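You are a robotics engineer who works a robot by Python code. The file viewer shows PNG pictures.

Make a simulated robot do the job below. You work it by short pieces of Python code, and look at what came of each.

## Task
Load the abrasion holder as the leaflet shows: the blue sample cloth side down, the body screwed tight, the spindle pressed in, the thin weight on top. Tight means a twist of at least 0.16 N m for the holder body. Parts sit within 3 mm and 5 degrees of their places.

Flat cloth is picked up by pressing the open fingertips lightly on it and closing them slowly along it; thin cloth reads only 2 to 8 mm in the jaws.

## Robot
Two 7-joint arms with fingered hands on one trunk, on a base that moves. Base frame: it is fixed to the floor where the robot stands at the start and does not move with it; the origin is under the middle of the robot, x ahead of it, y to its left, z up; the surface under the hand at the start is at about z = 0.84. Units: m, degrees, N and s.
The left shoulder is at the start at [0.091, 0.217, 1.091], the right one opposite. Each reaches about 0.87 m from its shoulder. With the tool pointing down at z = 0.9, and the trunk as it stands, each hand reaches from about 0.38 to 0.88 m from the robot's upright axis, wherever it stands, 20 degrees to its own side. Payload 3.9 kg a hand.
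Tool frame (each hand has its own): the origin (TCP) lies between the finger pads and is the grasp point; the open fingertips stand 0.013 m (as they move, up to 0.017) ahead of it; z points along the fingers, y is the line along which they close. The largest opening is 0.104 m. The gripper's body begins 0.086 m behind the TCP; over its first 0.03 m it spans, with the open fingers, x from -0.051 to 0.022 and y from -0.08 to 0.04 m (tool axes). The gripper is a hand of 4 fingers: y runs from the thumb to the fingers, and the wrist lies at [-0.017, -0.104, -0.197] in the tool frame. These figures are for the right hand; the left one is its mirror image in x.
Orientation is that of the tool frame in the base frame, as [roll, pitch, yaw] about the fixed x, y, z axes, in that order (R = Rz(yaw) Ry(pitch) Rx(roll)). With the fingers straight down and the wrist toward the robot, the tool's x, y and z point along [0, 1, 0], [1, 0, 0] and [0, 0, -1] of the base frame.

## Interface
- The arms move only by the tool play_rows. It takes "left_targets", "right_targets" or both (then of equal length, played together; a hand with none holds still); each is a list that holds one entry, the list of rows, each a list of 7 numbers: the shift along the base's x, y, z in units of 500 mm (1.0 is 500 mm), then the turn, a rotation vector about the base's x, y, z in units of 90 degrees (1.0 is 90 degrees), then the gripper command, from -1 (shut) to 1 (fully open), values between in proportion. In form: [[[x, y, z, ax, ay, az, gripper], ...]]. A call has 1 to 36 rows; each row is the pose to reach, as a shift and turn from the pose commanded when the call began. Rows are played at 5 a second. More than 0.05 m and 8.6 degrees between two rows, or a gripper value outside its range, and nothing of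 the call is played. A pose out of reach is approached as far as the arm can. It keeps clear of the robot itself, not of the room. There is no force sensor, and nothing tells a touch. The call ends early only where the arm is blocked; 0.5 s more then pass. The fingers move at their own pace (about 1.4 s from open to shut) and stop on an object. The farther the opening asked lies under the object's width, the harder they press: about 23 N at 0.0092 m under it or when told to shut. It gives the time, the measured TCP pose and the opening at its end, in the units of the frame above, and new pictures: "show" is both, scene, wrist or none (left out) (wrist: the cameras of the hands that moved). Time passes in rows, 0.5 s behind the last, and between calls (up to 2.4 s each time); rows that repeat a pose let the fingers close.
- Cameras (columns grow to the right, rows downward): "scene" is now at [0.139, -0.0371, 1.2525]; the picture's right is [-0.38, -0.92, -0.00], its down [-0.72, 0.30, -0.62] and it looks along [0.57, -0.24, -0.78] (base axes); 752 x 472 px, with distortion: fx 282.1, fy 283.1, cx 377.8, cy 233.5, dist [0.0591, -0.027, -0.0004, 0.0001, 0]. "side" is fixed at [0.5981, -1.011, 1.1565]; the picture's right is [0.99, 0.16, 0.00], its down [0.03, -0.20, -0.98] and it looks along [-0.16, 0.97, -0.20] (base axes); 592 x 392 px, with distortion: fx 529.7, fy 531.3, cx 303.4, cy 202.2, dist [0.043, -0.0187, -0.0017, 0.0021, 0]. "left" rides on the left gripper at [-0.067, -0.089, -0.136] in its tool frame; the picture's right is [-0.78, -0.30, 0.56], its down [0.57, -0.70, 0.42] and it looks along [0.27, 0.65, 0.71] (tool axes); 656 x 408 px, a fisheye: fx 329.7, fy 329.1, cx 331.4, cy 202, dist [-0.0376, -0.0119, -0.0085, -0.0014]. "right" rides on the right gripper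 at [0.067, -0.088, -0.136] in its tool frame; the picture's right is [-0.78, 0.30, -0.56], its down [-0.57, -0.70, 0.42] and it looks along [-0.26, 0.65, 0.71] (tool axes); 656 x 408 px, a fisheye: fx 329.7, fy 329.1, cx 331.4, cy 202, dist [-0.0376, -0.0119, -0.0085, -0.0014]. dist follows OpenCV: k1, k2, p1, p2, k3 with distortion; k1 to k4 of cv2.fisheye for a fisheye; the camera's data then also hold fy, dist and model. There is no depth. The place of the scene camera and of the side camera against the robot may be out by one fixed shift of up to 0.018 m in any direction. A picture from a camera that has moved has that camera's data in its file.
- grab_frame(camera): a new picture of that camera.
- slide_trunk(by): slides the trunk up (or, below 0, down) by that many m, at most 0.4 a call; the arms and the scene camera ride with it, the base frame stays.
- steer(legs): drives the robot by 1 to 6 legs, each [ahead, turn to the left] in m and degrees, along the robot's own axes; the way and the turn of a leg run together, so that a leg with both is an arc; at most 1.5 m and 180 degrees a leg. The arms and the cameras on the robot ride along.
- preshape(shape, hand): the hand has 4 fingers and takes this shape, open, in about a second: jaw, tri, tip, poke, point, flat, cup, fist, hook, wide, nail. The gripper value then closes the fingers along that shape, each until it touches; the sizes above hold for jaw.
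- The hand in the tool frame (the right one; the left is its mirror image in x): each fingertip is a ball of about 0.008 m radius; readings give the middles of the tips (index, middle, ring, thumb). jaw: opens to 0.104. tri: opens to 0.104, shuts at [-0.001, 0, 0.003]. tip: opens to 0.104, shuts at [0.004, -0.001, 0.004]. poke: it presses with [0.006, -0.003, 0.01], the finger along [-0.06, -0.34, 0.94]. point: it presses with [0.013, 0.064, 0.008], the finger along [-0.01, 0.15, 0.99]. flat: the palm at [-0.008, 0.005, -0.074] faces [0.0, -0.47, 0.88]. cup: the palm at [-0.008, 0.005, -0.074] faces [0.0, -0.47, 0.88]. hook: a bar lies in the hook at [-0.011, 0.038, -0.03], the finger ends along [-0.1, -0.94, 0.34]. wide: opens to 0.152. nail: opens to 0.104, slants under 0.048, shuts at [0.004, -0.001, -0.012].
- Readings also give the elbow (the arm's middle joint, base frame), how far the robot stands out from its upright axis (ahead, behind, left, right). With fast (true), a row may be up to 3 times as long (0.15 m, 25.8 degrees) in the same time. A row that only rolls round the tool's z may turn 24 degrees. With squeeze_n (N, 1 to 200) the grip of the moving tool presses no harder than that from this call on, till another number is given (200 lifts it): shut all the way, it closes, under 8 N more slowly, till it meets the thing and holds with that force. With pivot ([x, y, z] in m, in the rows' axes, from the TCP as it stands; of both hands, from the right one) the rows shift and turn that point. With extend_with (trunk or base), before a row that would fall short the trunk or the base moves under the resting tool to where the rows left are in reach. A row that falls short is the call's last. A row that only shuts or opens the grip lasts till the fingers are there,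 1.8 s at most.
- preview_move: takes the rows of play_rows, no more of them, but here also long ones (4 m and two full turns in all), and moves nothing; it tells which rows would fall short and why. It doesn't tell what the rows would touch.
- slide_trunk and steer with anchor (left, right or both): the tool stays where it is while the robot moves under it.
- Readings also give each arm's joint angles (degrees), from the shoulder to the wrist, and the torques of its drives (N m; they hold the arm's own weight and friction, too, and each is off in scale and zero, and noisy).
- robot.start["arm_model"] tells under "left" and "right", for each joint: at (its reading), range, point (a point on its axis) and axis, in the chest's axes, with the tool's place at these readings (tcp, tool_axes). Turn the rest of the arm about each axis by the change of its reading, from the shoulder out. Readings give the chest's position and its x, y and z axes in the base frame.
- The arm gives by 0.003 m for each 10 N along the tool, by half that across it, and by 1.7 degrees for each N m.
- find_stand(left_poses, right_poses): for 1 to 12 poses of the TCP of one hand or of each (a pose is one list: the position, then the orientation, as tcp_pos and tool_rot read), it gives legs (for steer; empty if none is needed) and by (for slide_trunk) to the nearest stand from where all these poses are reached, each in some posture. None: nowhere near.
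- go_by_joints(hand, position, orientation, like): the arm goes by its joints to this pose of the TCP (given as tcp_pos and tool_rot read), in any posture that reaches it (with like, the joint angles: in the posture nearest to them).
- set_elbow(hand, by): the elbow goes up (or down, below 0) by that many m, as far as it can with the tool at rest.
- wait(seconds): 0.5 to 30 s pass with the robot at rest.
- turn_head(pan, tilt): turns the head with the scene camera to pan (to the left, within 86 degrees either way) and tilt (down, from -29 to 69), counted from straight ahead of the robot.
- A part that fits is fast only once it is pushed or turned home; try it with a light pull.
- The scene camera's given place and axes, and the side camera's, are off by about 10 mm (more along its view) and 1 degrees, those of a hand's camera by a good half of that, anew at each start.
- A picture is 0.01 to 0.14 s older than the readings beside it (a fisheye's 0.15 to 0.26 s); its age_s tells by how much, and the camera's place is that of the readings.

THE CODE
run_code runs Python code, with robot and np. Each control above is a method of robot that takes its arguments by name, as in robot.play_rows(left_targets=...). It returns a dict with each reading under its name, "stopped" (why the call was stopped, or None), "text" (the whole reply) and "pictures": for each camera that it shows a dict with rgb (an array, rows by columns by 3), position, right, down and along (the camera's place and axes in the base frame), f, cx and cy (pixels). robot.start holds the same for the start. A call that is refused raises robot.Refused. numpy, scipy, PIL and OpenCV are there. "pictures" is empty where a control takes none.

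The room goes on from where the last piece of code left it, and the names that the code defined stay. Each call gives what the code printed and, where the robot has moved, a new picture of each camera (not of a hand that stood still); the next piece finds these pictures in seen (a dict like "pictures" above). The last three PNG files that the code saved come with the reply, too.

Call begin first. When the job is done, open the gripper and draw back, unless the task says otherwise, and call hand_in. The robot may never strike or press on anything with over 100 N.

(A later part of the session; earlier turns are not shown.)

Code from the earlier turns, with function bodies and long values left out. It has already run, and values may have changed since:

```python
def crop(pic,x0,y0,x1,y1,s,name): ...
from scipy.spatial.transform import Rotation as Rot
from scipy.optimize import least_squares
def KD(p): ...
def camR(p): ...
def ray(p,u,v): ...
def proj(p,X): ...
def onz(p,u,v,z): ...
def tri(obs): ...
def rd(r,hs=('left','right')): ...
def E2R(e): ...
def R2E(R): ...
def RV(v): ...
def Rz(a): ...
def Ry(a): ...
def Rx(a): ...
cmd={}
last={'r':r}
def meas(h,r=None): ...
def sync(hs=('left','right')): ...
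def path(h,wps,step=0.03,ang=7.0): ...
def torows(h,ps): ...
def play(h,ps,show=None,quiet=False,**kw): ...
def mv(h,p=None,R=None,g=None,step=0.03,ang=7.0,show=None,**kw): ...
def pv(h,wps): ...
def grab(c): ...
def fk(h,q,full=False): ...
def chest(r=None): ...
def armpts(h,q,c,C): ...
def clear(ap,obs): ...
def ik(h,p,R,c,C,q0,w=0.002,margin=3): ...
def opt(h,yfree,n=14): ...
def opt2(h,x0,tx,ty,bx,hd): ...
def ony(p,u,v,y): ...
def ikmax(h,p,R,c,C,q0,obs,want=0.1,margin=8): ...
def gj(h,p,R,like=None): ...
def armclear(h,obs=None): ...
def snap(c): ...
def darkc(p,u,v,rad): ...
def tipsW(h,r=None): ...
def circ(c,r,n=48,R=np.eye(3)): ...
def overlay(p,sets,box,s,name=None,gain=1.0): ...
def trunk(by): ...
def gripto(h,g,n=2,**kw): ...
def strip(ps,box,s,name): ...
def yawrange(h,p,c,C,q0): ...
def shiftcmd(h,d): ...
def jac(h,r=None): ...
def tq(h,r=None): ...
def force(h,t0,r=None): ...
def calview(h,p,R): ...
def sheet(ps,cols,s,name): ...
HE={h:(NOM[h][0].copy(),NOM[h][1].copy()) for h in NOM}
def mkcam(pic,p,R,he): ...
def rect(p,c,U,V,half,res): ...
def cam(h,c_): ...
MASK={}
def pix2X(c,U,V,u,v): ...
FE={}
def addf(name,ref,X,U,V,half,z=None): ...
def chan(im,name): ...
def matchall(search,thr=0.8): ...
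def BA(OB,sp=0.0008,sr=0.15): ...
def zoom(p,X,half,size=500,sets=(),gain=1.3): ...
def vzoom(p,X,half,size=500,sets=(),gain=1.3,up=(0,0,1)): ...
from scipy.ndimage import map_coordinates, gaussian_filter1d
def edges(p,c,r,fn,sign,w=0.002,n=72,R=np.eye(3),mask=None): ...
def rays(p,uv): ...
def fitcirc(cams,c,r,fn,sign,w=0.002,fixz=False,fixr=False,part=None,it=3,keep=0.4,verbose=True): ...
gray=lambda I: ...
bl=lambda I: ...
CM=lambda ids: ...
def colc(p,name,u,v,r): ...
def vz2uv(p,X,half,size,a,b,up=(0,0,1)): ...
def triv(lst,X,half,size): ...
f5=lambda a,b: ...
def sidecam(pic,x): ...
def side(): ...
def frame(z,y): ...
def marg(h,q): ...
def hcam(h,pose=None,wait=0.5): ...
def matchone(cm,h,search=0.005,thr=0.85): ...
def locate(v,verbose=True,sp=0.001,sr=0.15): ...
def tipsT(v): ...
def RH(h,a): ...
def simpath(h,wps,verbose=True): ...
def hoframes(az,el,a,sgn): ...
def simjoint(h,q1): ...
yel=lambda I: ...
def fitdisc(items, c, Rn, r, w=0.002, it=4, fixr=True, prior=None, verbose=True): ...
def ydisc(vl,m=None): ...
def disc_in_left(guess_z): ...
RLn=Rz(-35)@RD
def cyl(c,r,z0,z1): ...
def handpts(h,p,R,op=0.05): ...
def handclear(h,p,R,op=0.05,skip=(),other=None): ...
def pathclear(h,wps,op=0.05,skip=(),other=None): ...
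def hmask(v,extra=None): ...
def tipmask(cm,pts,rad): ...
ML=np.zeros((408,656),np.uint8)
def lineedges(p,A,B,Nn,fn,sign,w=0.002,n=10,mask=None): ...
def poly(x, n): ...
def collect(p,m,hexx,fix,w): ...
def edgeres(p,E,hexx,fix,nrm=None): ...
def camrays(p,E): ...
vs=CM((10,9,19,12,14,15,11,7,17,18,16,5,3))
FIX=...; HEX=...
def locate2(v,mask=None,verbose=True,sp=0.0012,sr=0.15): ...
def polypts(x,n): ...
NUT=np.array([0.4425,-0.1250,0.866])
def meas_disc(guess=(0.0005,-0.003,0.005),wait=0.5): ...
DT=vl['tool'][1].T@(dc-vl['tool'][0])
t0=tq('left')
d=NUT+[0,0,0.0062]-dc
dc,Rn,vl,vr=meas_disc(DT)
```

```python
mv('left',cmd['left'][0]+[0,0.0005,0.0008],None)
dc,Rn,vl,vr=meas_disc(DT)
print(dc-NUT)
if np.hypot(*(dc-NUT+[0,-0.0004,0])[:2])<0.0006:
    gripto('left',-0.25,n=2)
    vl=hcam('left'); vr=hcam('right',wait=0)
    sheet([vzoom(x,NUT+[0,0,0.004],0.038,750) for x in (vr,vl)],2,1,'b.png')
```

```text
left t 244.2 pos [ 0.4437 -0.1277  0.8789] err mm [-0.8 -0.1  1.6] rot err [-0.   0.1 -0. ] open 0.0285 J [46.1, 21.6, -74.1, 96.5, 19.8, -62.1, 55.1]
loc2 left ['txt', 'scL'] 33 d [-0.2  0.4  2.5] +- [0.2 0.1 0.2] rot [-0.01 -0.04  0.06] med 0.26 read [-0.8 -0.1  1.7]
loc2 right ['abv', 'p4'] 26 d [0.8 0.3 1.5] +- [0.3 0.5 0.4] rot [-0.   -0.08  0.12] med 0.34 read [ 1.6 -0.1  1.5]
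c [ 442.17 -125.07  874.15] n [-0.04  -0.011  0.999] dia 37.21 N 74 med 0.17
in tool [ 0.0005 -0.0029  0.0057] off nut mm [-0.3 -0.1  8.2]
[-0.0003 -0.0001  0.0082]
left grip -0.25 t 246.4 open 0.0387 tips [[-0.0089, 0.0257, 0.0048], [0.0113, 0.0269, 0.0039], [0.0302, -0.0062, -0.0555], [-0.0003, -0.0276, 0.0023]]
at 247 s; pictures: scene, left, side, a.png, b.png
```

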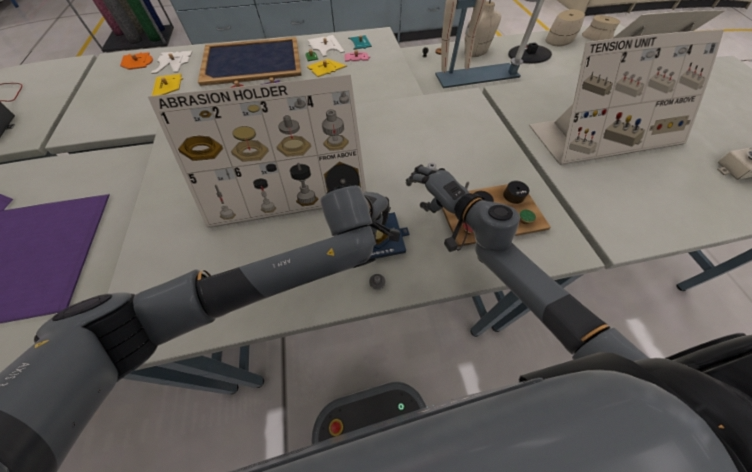

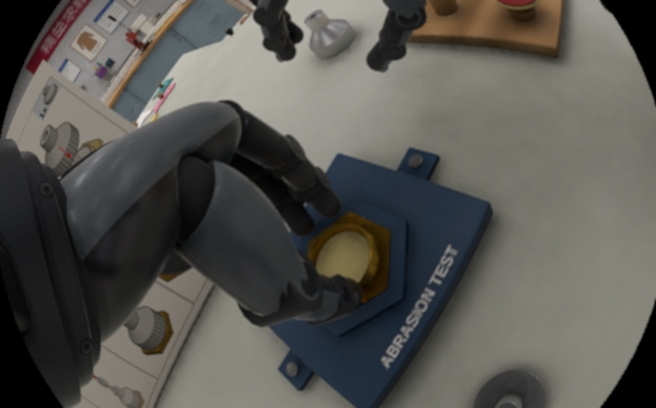

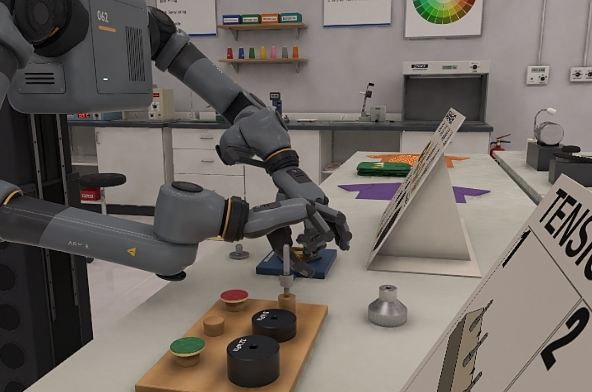

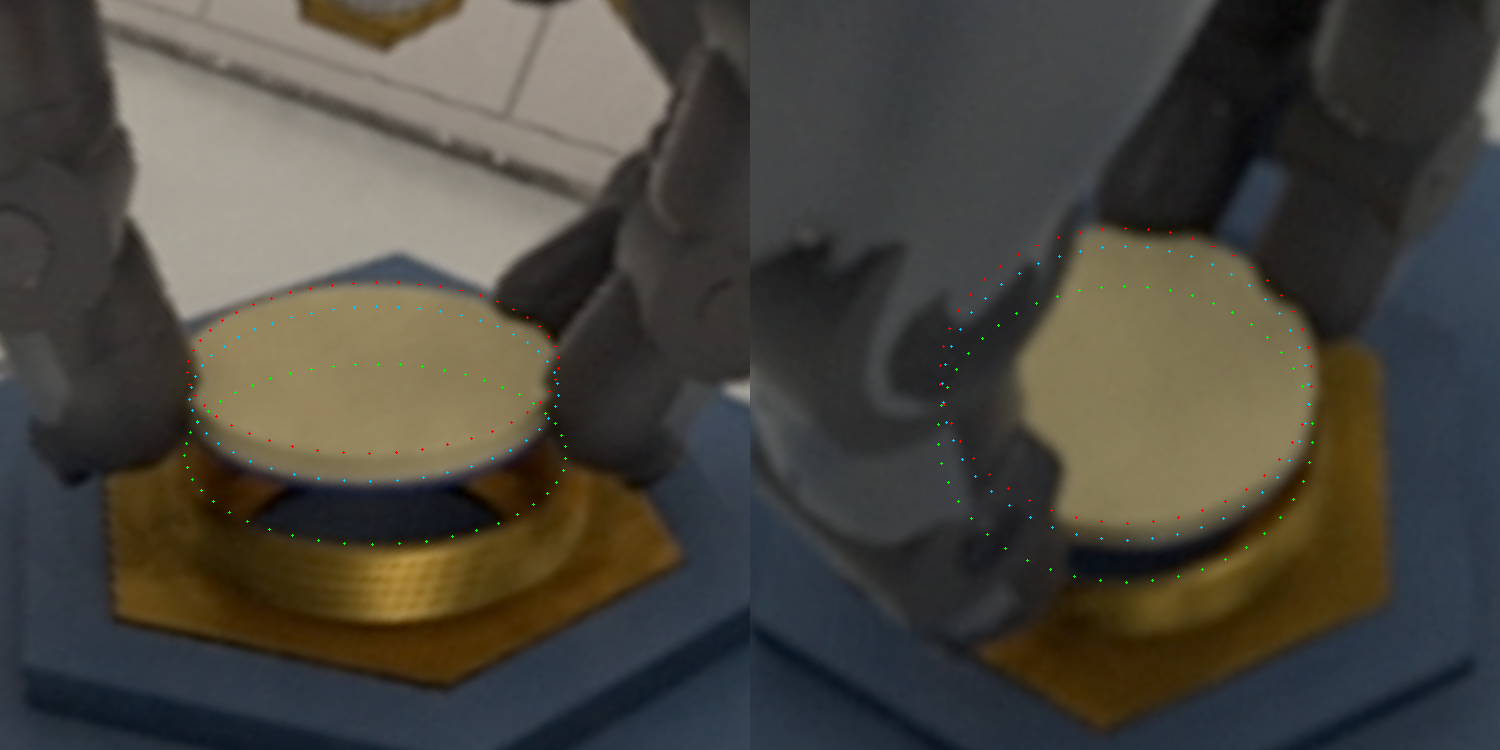

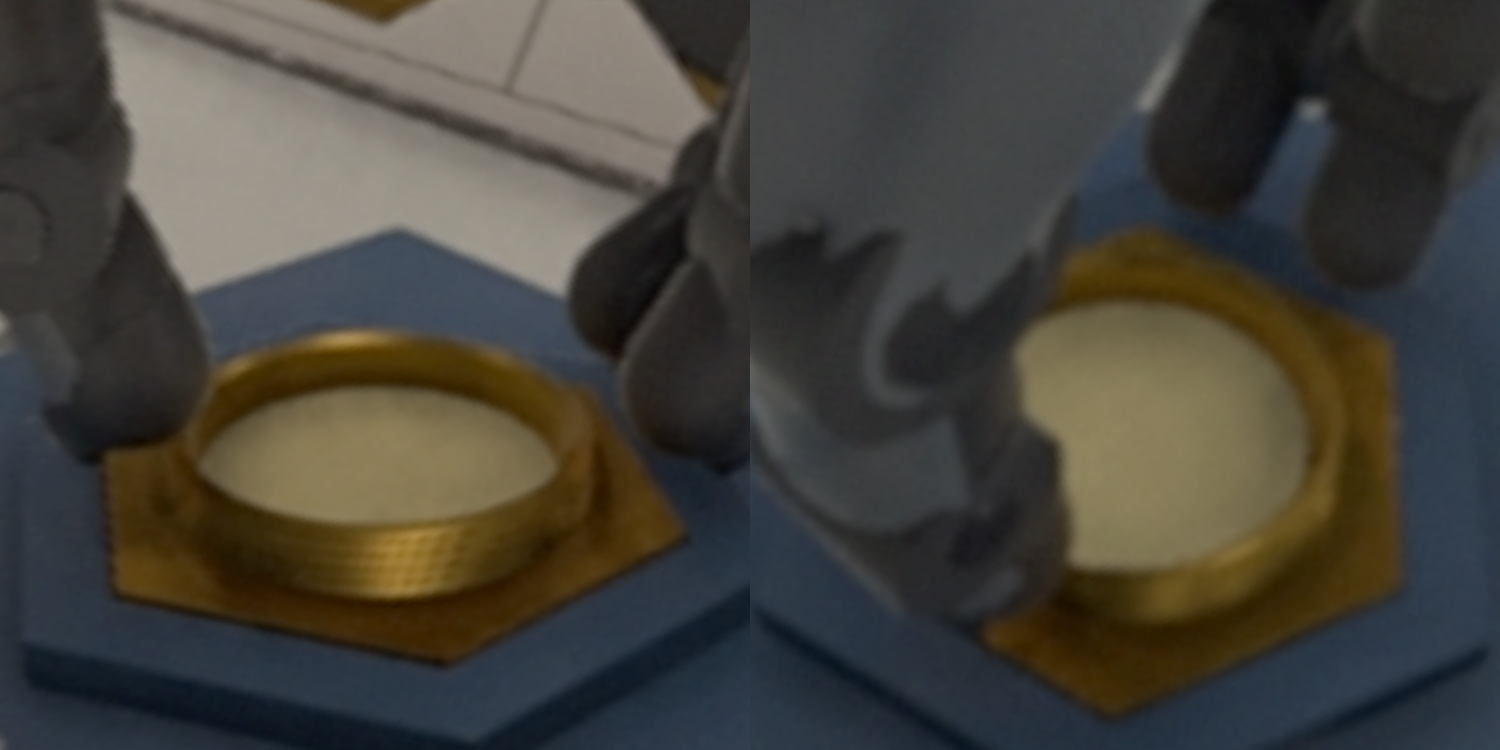

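```python
mv('left',cmd['left'][0]+[0,0,0.06],None,step=0.01)
vl=locate2(hcam('left')); vr=locate2(hcam('right',wait=0))
br=lambda I:I[...,2]
dc,Rn,rr=fitdisc([(vr,None,br,-1,0,(-1,0.0)),(vl,MASK['left'],br,-1,0,(-1,0.3))],[0.4425,-0.125,0.861],np.eye(3),0.0188,w=0.002)
INS=np.array([0.3243,-0.0963,0.846])
print(fitcirc(CM((10,9,19,12,13,14,17,5,8))+[(vl,None)],INS,0.0182,gray,1,w=0.0015,part=(-1,0.0),fixz=True))
sheet([vzoom(x,NUT,0.032,600,sets=[circ(dc,rr,R=Rn)]) for x in (vr,vl)],2,1,'a.png')
oth=handpts('right',*cmd['right'])
wps=[([0.3243,-0.0963,0.93],RLn),([0.3243,-0.0963,0.859],RLn)]
pathclear('left',wps,op=0.03,other=oth); simpath('left',wps); r=pv('left',wps)
mv('left',[0.3243,-0.0963,0.93],RLn,g=-0.4); mv('left',[0.3243,-0.0963,0.88],RLn,step=0.015)
vl=locate2(hcam('left')); sd=side()
ss=[circ(INS,0.0182),circ(INS+[0,0,0.015],0.0065),tipsT(vl)]
sheet([vzoom(x,INS+[0,0,0.015],0.04,600,sets=ss) for x in (vl,sd)],2,1,'b.png')
```

```text
left t 248.5 pos [ 0.4449 -0.1278  0.9375] err mm [ 0.4 -0.2  0.2] rot err [ 0.1  0.2 -0. ] open 0.0386 J [49.8, 23.4, -70.3, 103.0, 25.1, -69.0, 54.1]
loc2 left ['txt', 'scL', 'scR', 'red', 'fin2'] 64 d [ 1.  -0.3 -0. ] +- [0.2 0.2 0.2] rot [ 0.09  0.18 -0.01] med 0.29 read [ 0.2 -0.2 -0.1]
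loc2 right ['fin', 'fin2'] 52 d [1.4 2.2 0.6] +- [0.3 0.4 0.4] rot [-0.04 -0.11  0.1 ] med 0.26 read [ 0.2 -0.3  0.9]
c [ 443.28 -124.72  860.24] n [ 0.011 -0.012  1.   ] dia 37.6 N 69 med 0.17
c [324.26 -96.31 846.  ] dia 37.46 n 293 med 0.22
(array([ 0.3243, -0.0963,  0.846 ]), np.float64(0.018731377003998736))
left path clearance {'nut': 0.035, 'insert': -0.004, 'table': 0.004}
left [ 36.  30. -83. 116.   5. -70.  65.] min margin 19 end 28 err 0.0 leaflet 0.104 low z 0.844 elb [0.2  0.32 1.06]
every row is in reach
left fingertips at the last pose, as now bent (base frame): [[0.341, -0.119, 0.854], [0.352, -0.103, 0.855], [0.335, -0.068, 0.913], [0.301, -0.08, 0.856]]
left t 250.4 pos [ 0.3252 -0.0947  0.9325] err mm [0.9 1.6 2.5] rot err [-0.   0.1 -0. ] open 0.0291 J [39.9, 30.9, -77.9, 125.1, 11.8, -78.7, 63.5]
left t 251.5 pos [ 0.3243 -0.0969  0.8818] err mm [ 0.  -0.6  1.8] rot err [ 0.1  0.2 -0. ] open 0.029 J [36.7, 29.8, -81.2, 118.3, 6.8, -72.3, 64.2]
loc2 left [] 10 d [-0.  -0.6  0.3] +- [1.2 0.7 1.2] rot [-0.01 -0.02 -0.05] med 0.22 read [-0.1 -0.5  2. ]
at 252 s; pictures: scene, left, side, a.png, b.png
```

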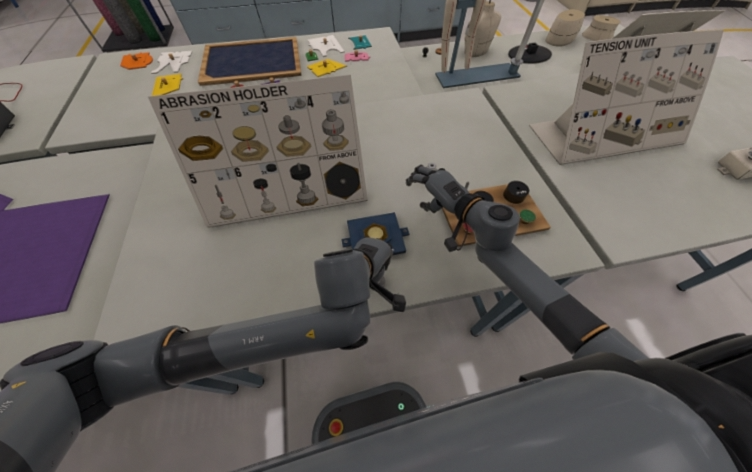

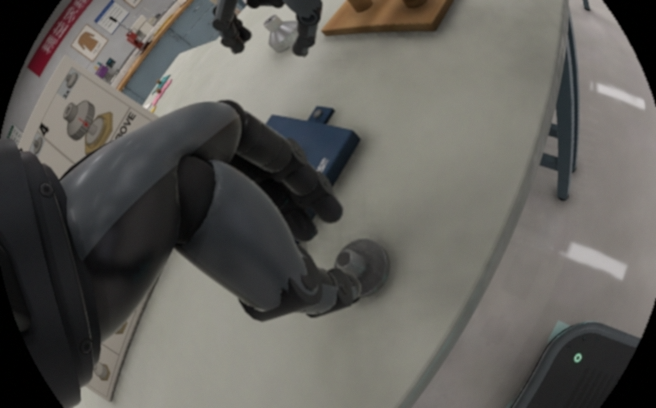

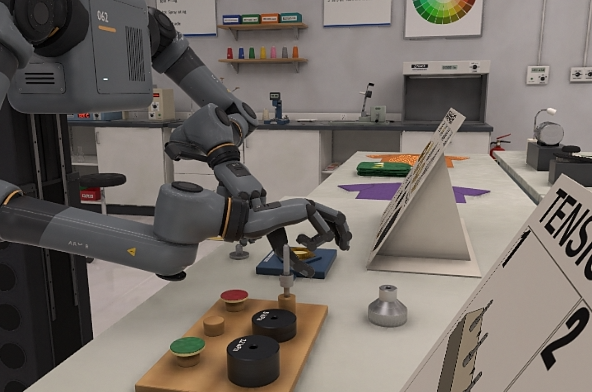

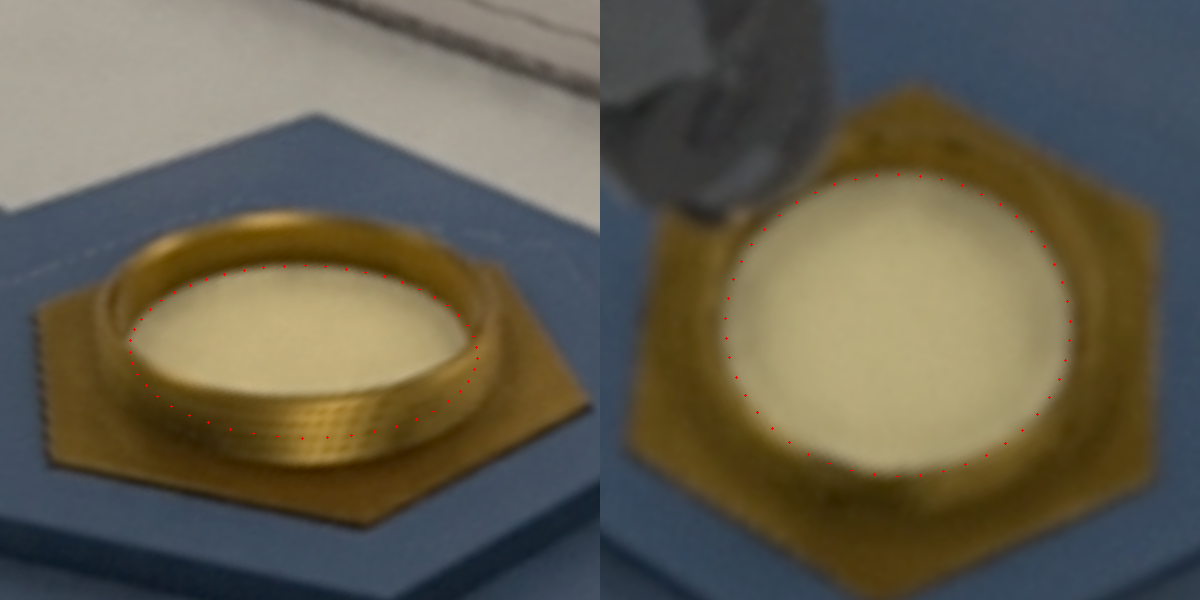

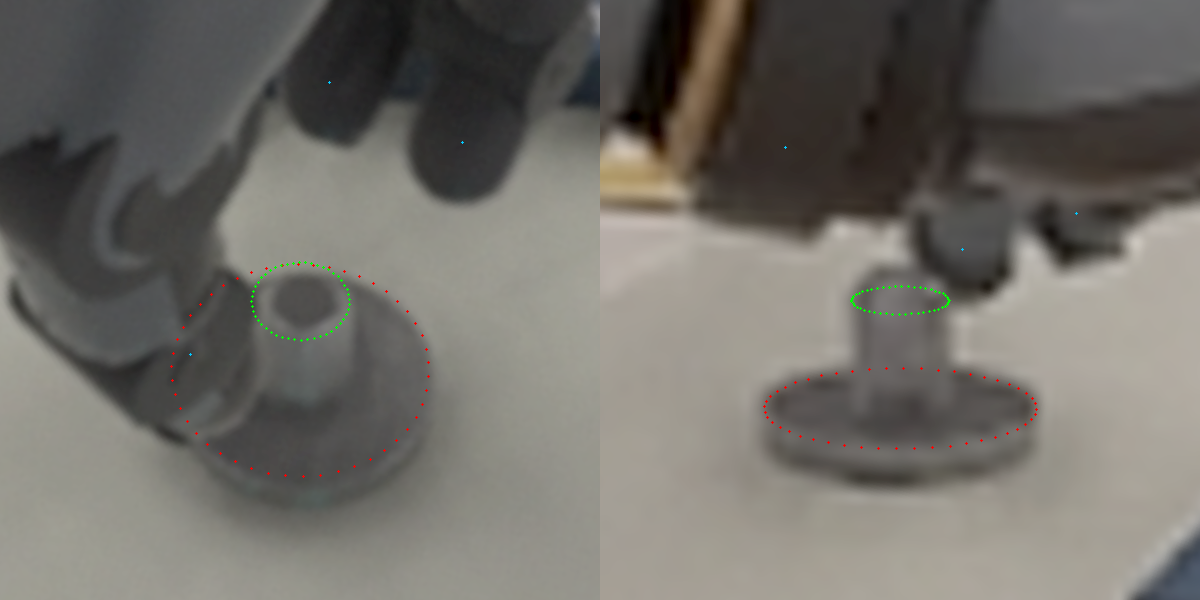

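```python
mv('left',np.array([0.3243,-0.0963,0.8595])-RLn@[0.001,0,0],RLn,step=0.007)
gripto('left',-1,n=4,squeeze_n=8)
v0=hcam('left'); sd0=side()
mv('left',cmd['left'][0]+[0,0,0.01],None,step=0.005)
v1=hcam('left'); sd1=side()
mv('left',cmd['left'][0]+[0,0,0.035],None,step=0.01)
v2=hcam('left'); print(last['r']['left_fingertips'])
sheet([vzoom(v0,INS+[0,0,0.01],0.035,500),vzoom(v1,INS+[0,0,0.02],0.035,500),vzoom(v2,INS+[0,0,0.055],0.035,500),vzoom(sd0,INS+[0,0,0.015],0.04,500),vzoom(sd1,INS+[0,0,0.015],0.04,500)],3,1,'a.png')
```

```text
left t 252.9 pos [ 0.3228 -0.0963  0.86  ] err mm [-0.9  0.8  0.5] rot err [ 0.1  0.2 -0. ] open 0.029 J [36.1, 29.4, -83.1, 115.5, 5.0, -69.6, 65.5]
left grip -1 t 254.8 open 0.0009 tips [[-0.0066, 0.007, 0.0061], [0.011, 0.0071, 0.0036], [0.0295, -0.0072, -0.0599], [0.0002, -0.0131, 0.0024]]
left t 256.2 pos [ 0.3238 -0.0966  0.871 ] err mm [0.1 0.5 1.5] rot err [ 0.1  0.2 -0. ] open 0.0008 J [36.5, 29.6, -82.4, 116.8, 5.7, -70.8, 65.1]
left t 257.9 pos [ 0.3243 -0.0965  0.9037] err mm [ 0.6  0.6 -0.8] rot err [ 0.1  0.2 -0. ] open 0.0024 J [38.0, 29.9, -79.8, 121.3, 8.8, -75.5, 63.8]
[[-0.0065, 0.007, 0.0038], [0.011, 0.0071, 0.0036], [0.0303, -0.0038, -0.0653], [-0.0001, -0.0123, 0.0026]]
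at 258 s; pictures: scene, left, side, a.png
```

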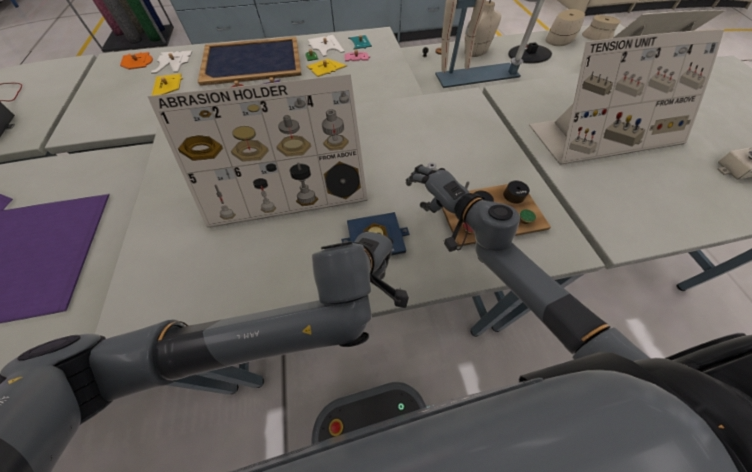

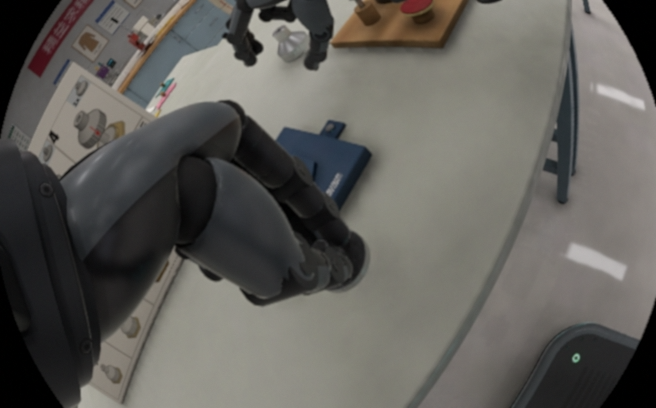

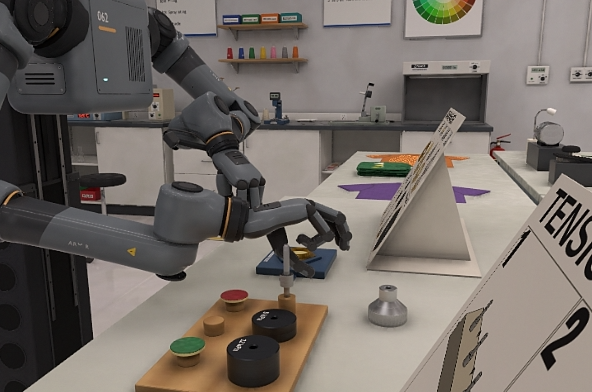

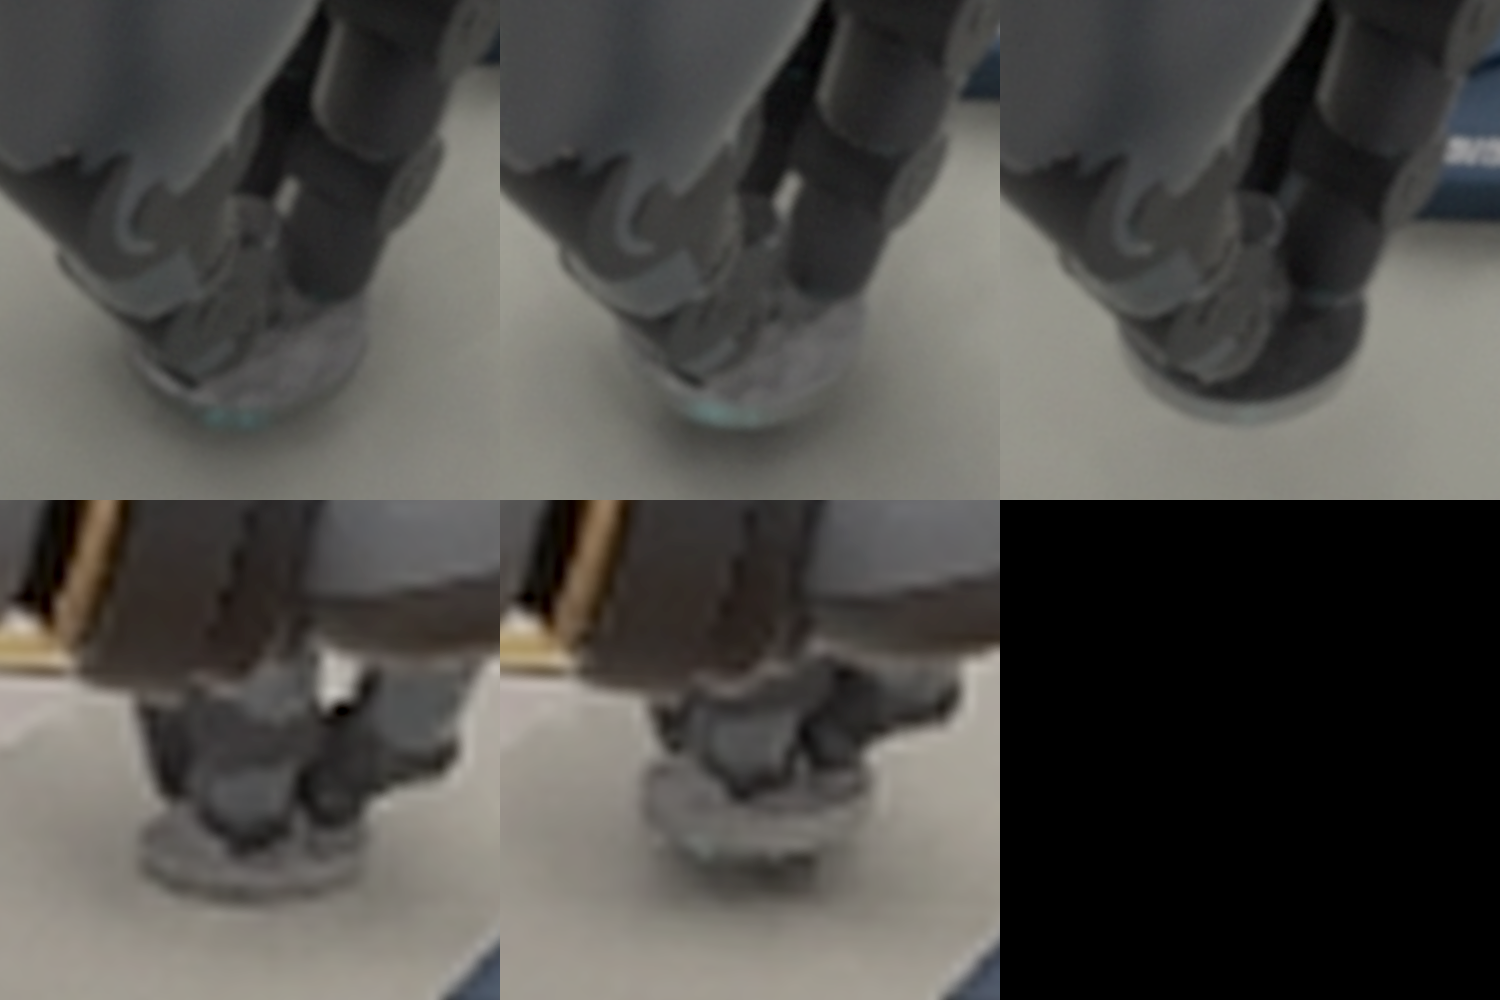

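```python
mv('left',np.array([0.4425,-0.125,0.905])-RLn@[0.001,0,0],RLn,step=0.02)
mv('left',cmd['left'][0]+[0,0,-0.007],None)
vl=locate2(hcam('left'),ML); vr=locate2(hcam('right',wait=0)); pl,Rl_=vl['tool']; print(last['r']['left_fingertips'])
ic=pl+Rl_@[0.001,-0.001,0.0145]
ss=[circ(ic,0.0182),circ(NUT,0.0196),circ(ic-[0,0,0.0055],0.0182)]
sheet([vzoom(x,NUT+[0,0,0.012],0.038,750,sets=ss,gain=1.6) for x in (vr,vl)],2,1,'a.png'); print(ic-NUT)
```

```text
left t 260.3 pos [ 0.4408 -0.1281  0.905 ] err mm [-1.1 -2.3  0. ] rot err [ 0.2  0.2 -0.1] open 0.0024 J [48.2, 23.0, -73.1, 100.4, 22.4, -65.4, 55.4]
left t 261.0 pos [ 0.4409 -0.1262  0.8983] err mm [-1.  -0.4  0.3] rot err [0.2 0.2 0.1] open 0.0024 J [47.5, 22.9, -73.6, 99.8, 21.5, -64.6, 55.6]
loc2 left ['txt', 'scL', 'scR', 'fin2'] 38 d [-0.3 -0.2  0.3] +- [0.2 0.1 0.2] rot [-0.02  0.08  0.06] med 0.28 read [-0.7 -0.5 -0.2]
loc2 right ['abv', 'p4', 'p4n'] 43 d [0.9 1.7 0.7] +- [0.3 0.3 0.4] rot [-0.03 -0.16 -0.11] med 0.32 read [ 0.3 -0.3  0.8]
[[-0.0065, 0.007, 0.0038], [0.011, 0.0071, 0.0036], [0.0303, -0.0038, -0.0653], [-0.0001, -0.0123, 0.0026]]
[-0.0012  0.0003  0.0178]
at 261 s; pictures: scene, left, side, a.png
```

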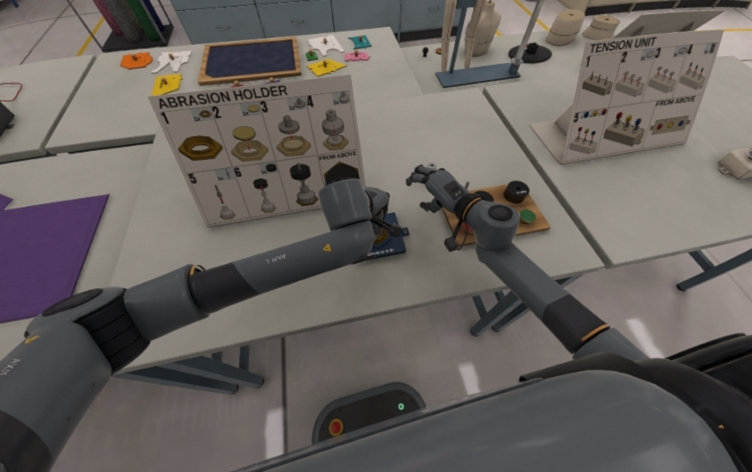

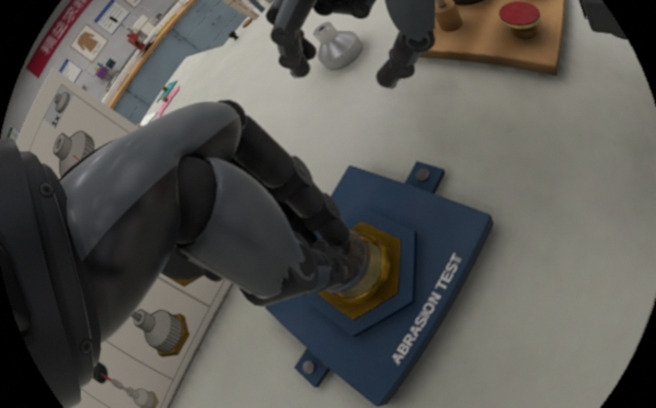

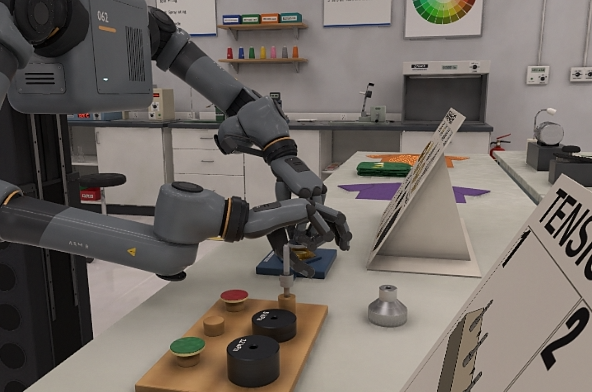

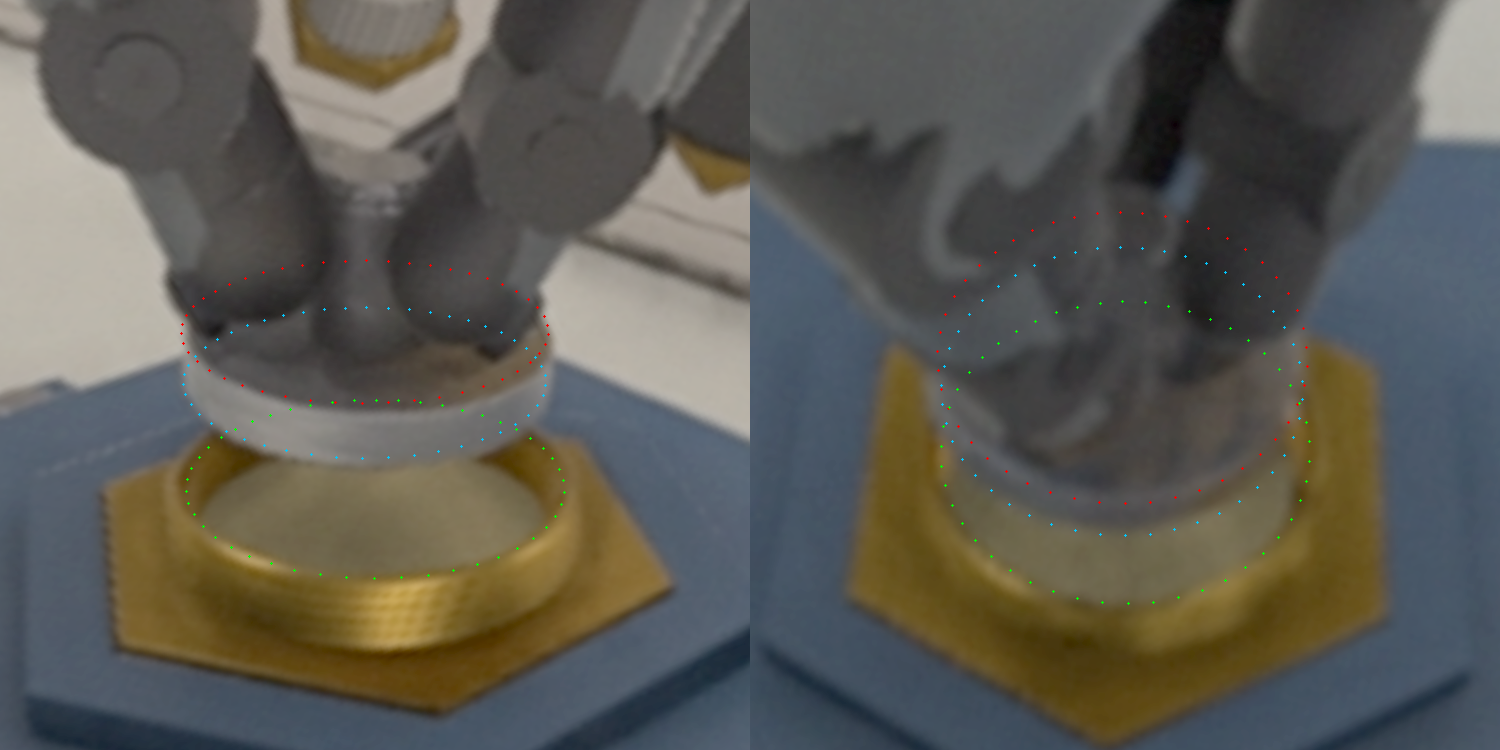

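```python
IT=Rl_.T@(ic+[0.0007,0.0007,0]-pl)
mv('left',cmd['left'][0]+[0.0005,-0.001,-0.011],None,step=0.004)
def look_ins():
    vl=locate2(hcam('left'),ML); vr=locate2(hcam('right',wait=0)); pl,Rl_=vl['tool']; ic=pl+Rl_@IT
    ss=[circ(ic,0.0184),circ(NUT,0.0196),circ(ic-[0,0,0.0055],0.0184)]
    sheet([vzoom(x,NUT+[0,0,0.006],0.034,750,sets=s_,gain=1.6) for s_ in (ss,[]) for x in (vr,vl)],2,1,'a.png'); print(ic-NUT); return ic
ic=look_ins()
```

```text
left t 262.4 pos [ 0.4432 -0.1266  0.8874] err mm [0.8 0.2 0.4] rot err [0.3 0.2 0. ] open 0.0017 J [47.0, 22.4, -74.1, 98.0, 20.9, -63.1, 55.4]
loc2 left ['txt', 'scL'] 36 d [0.7 0.8 0.8] +- [0.2 0.1 0.2] rot [0.04 0.01 0.05] med 0.27 read [0.8 0.3 0.6]
loc2 right ['abv', 'p4'] 41 d [0.8 1.7 0.7] +- [0.3 0.3 0.4] rot [-0.04 -0.16 -0.16] med 0.37 read [ 0.3 -0.3  0.8]
[0.0011 0.0011 0.0073]
at 263 s; pictures: scene, left, side, a.png
```

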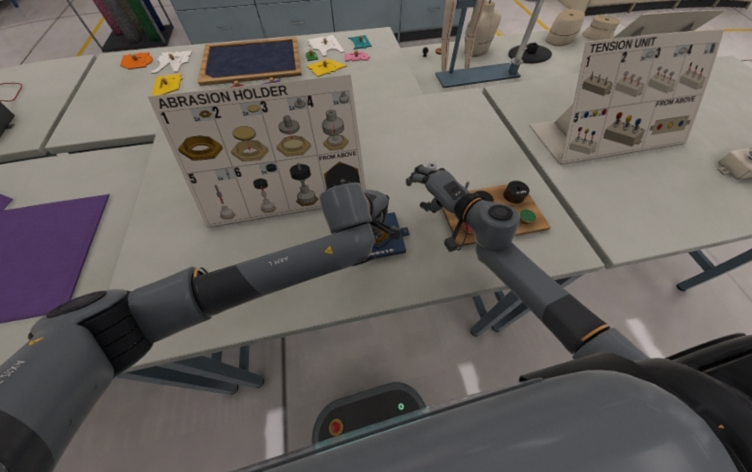

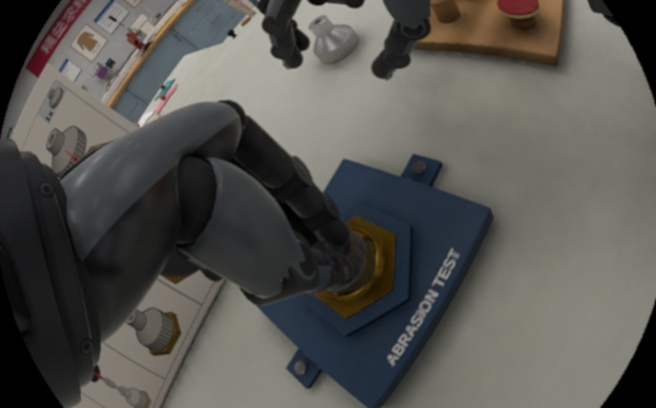

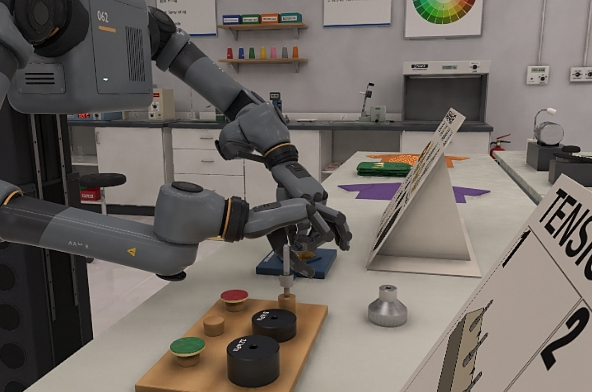

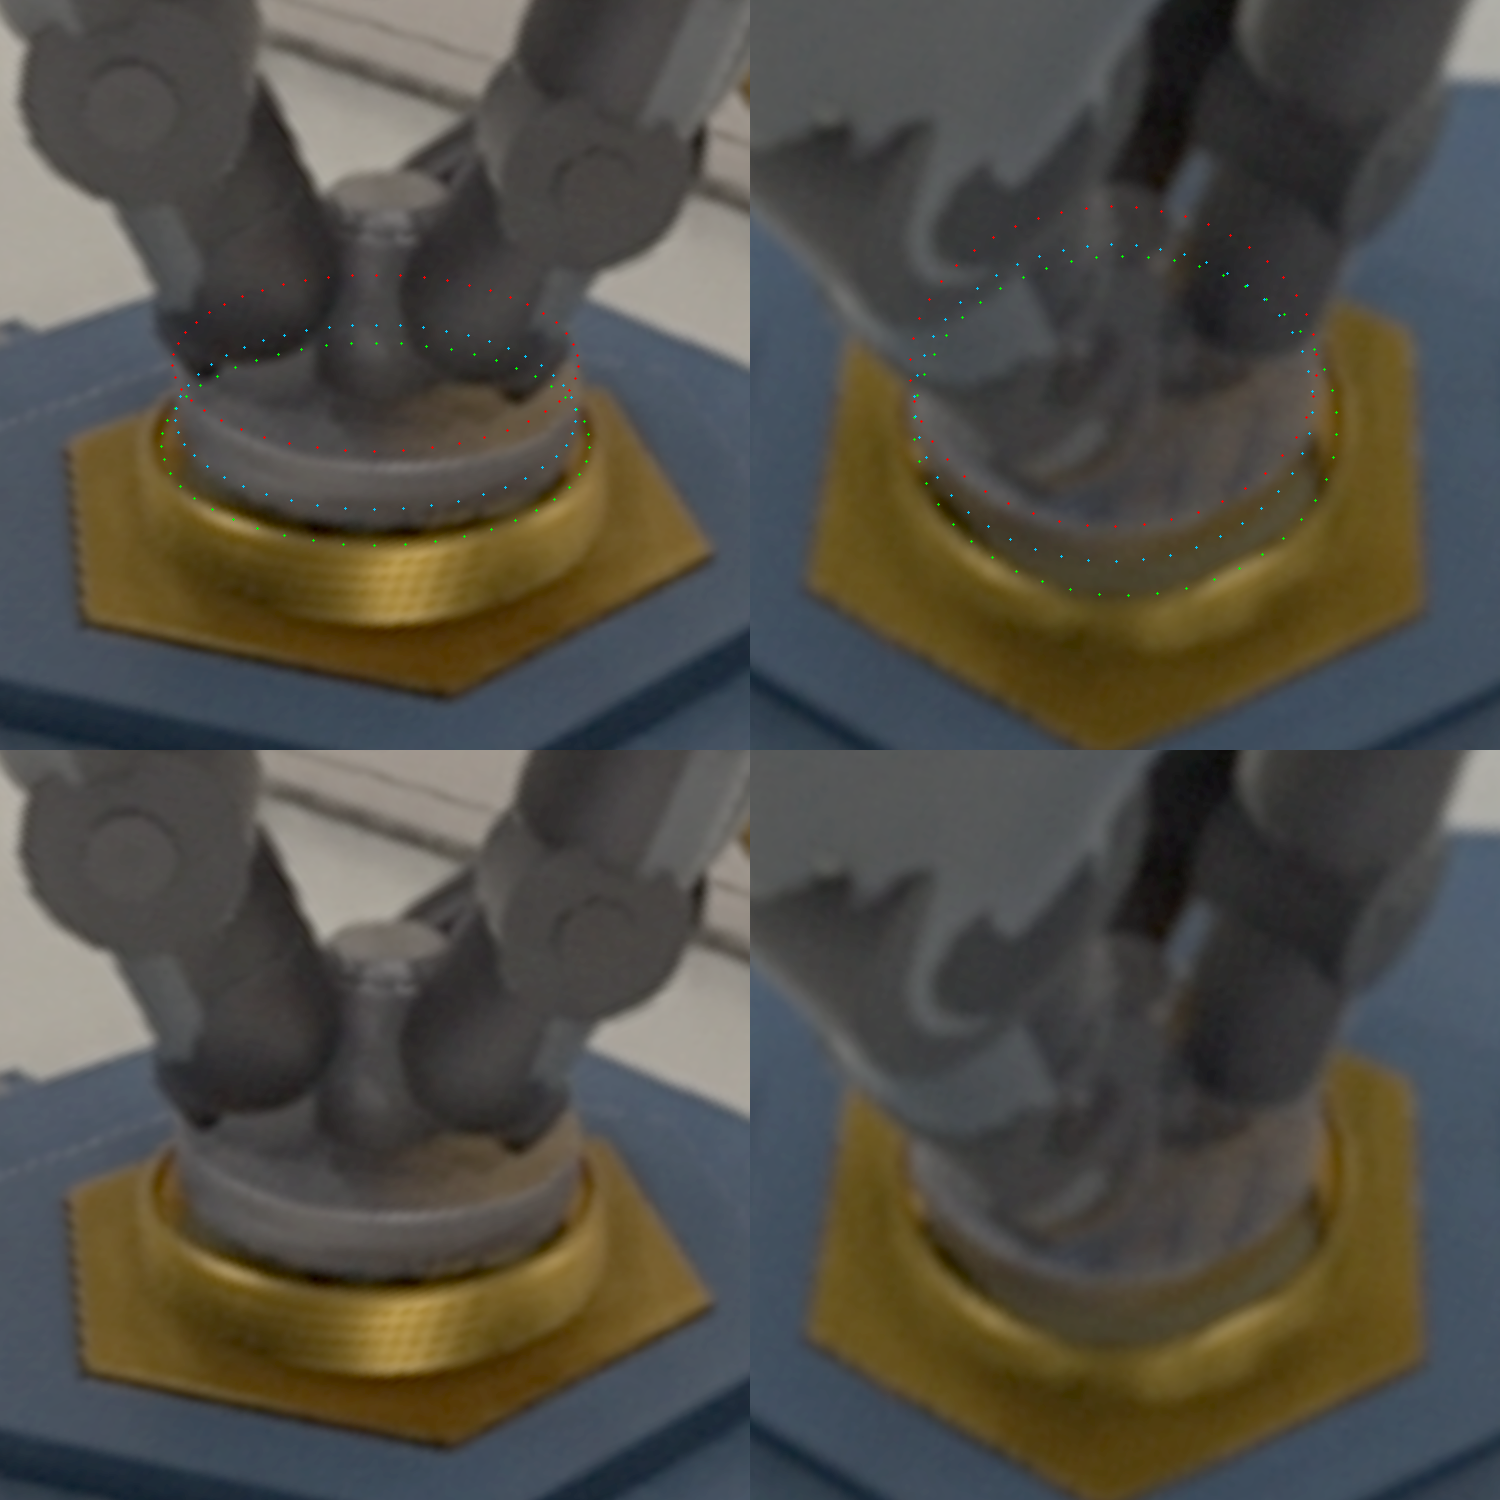

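```python
mv('left',cmd['left'][0]+[-0.0009,-0.0009,0],None)
t0=tq('left')
for k in range(6):
    r=mv('left',cmd['left'][0]+[0,0,-0.0015],None,quiet=True); F=force('left',t0); print(cmd['left'][0][2].round(4),r['left_tcp_pos'],F.round(1),r['left_fingertips'][3])
    if F[2]>3: break
ic=look_ins()
```

```text
left t 263.3 pos [ 0.4414 -0.127   0.8881] err mm [-0.1  0.7  1.1] rot err [0.2 0.1 0. ] open 0.0017 J [46.9, 22.3, -74.2, 98.1, 20.6, -63.2, 55.6]
0.8855 [0.4421, -0.1288, 0.8854] [-0.5  0.6  0.2] [0.0004, -0.0142, 0.0025]
0.884 [0.4421, -0.1273, 0.883] [-0.7  0.8  0.6] [0.0004, -0.0142, 0.0025]
0.8825 [0.4429, -0.1276, 0.8814] [-0.6  1.   2.3] [0.0004, -0.0142, 0.0025]
0.881 [0.4431, -0.1277, 0.881] [-0.7  1.2  3.4] [0.0004, -0.0142, 0.0025]
loc2 left ['txt', 'scL', 'scR'] 33 d [0.3 0.  1. ] +- [0.2 0.1 0.2] rot [-0.02 -0.01  0.03] med 0.24 read [ 1.5  0.  -0. ]
loc2 right ['abv', 'p4'] 35 d [0.6 1.7 0.8] +- [0.3 0.4 0.4] rot [-0.01 -0.18 -0.11] med 0.34 read [ 0.1 -0.2  1. ]
[-0.0002 -0.0006  0.0015]
at 266 s; pictures: scene, left, side, a.png
```

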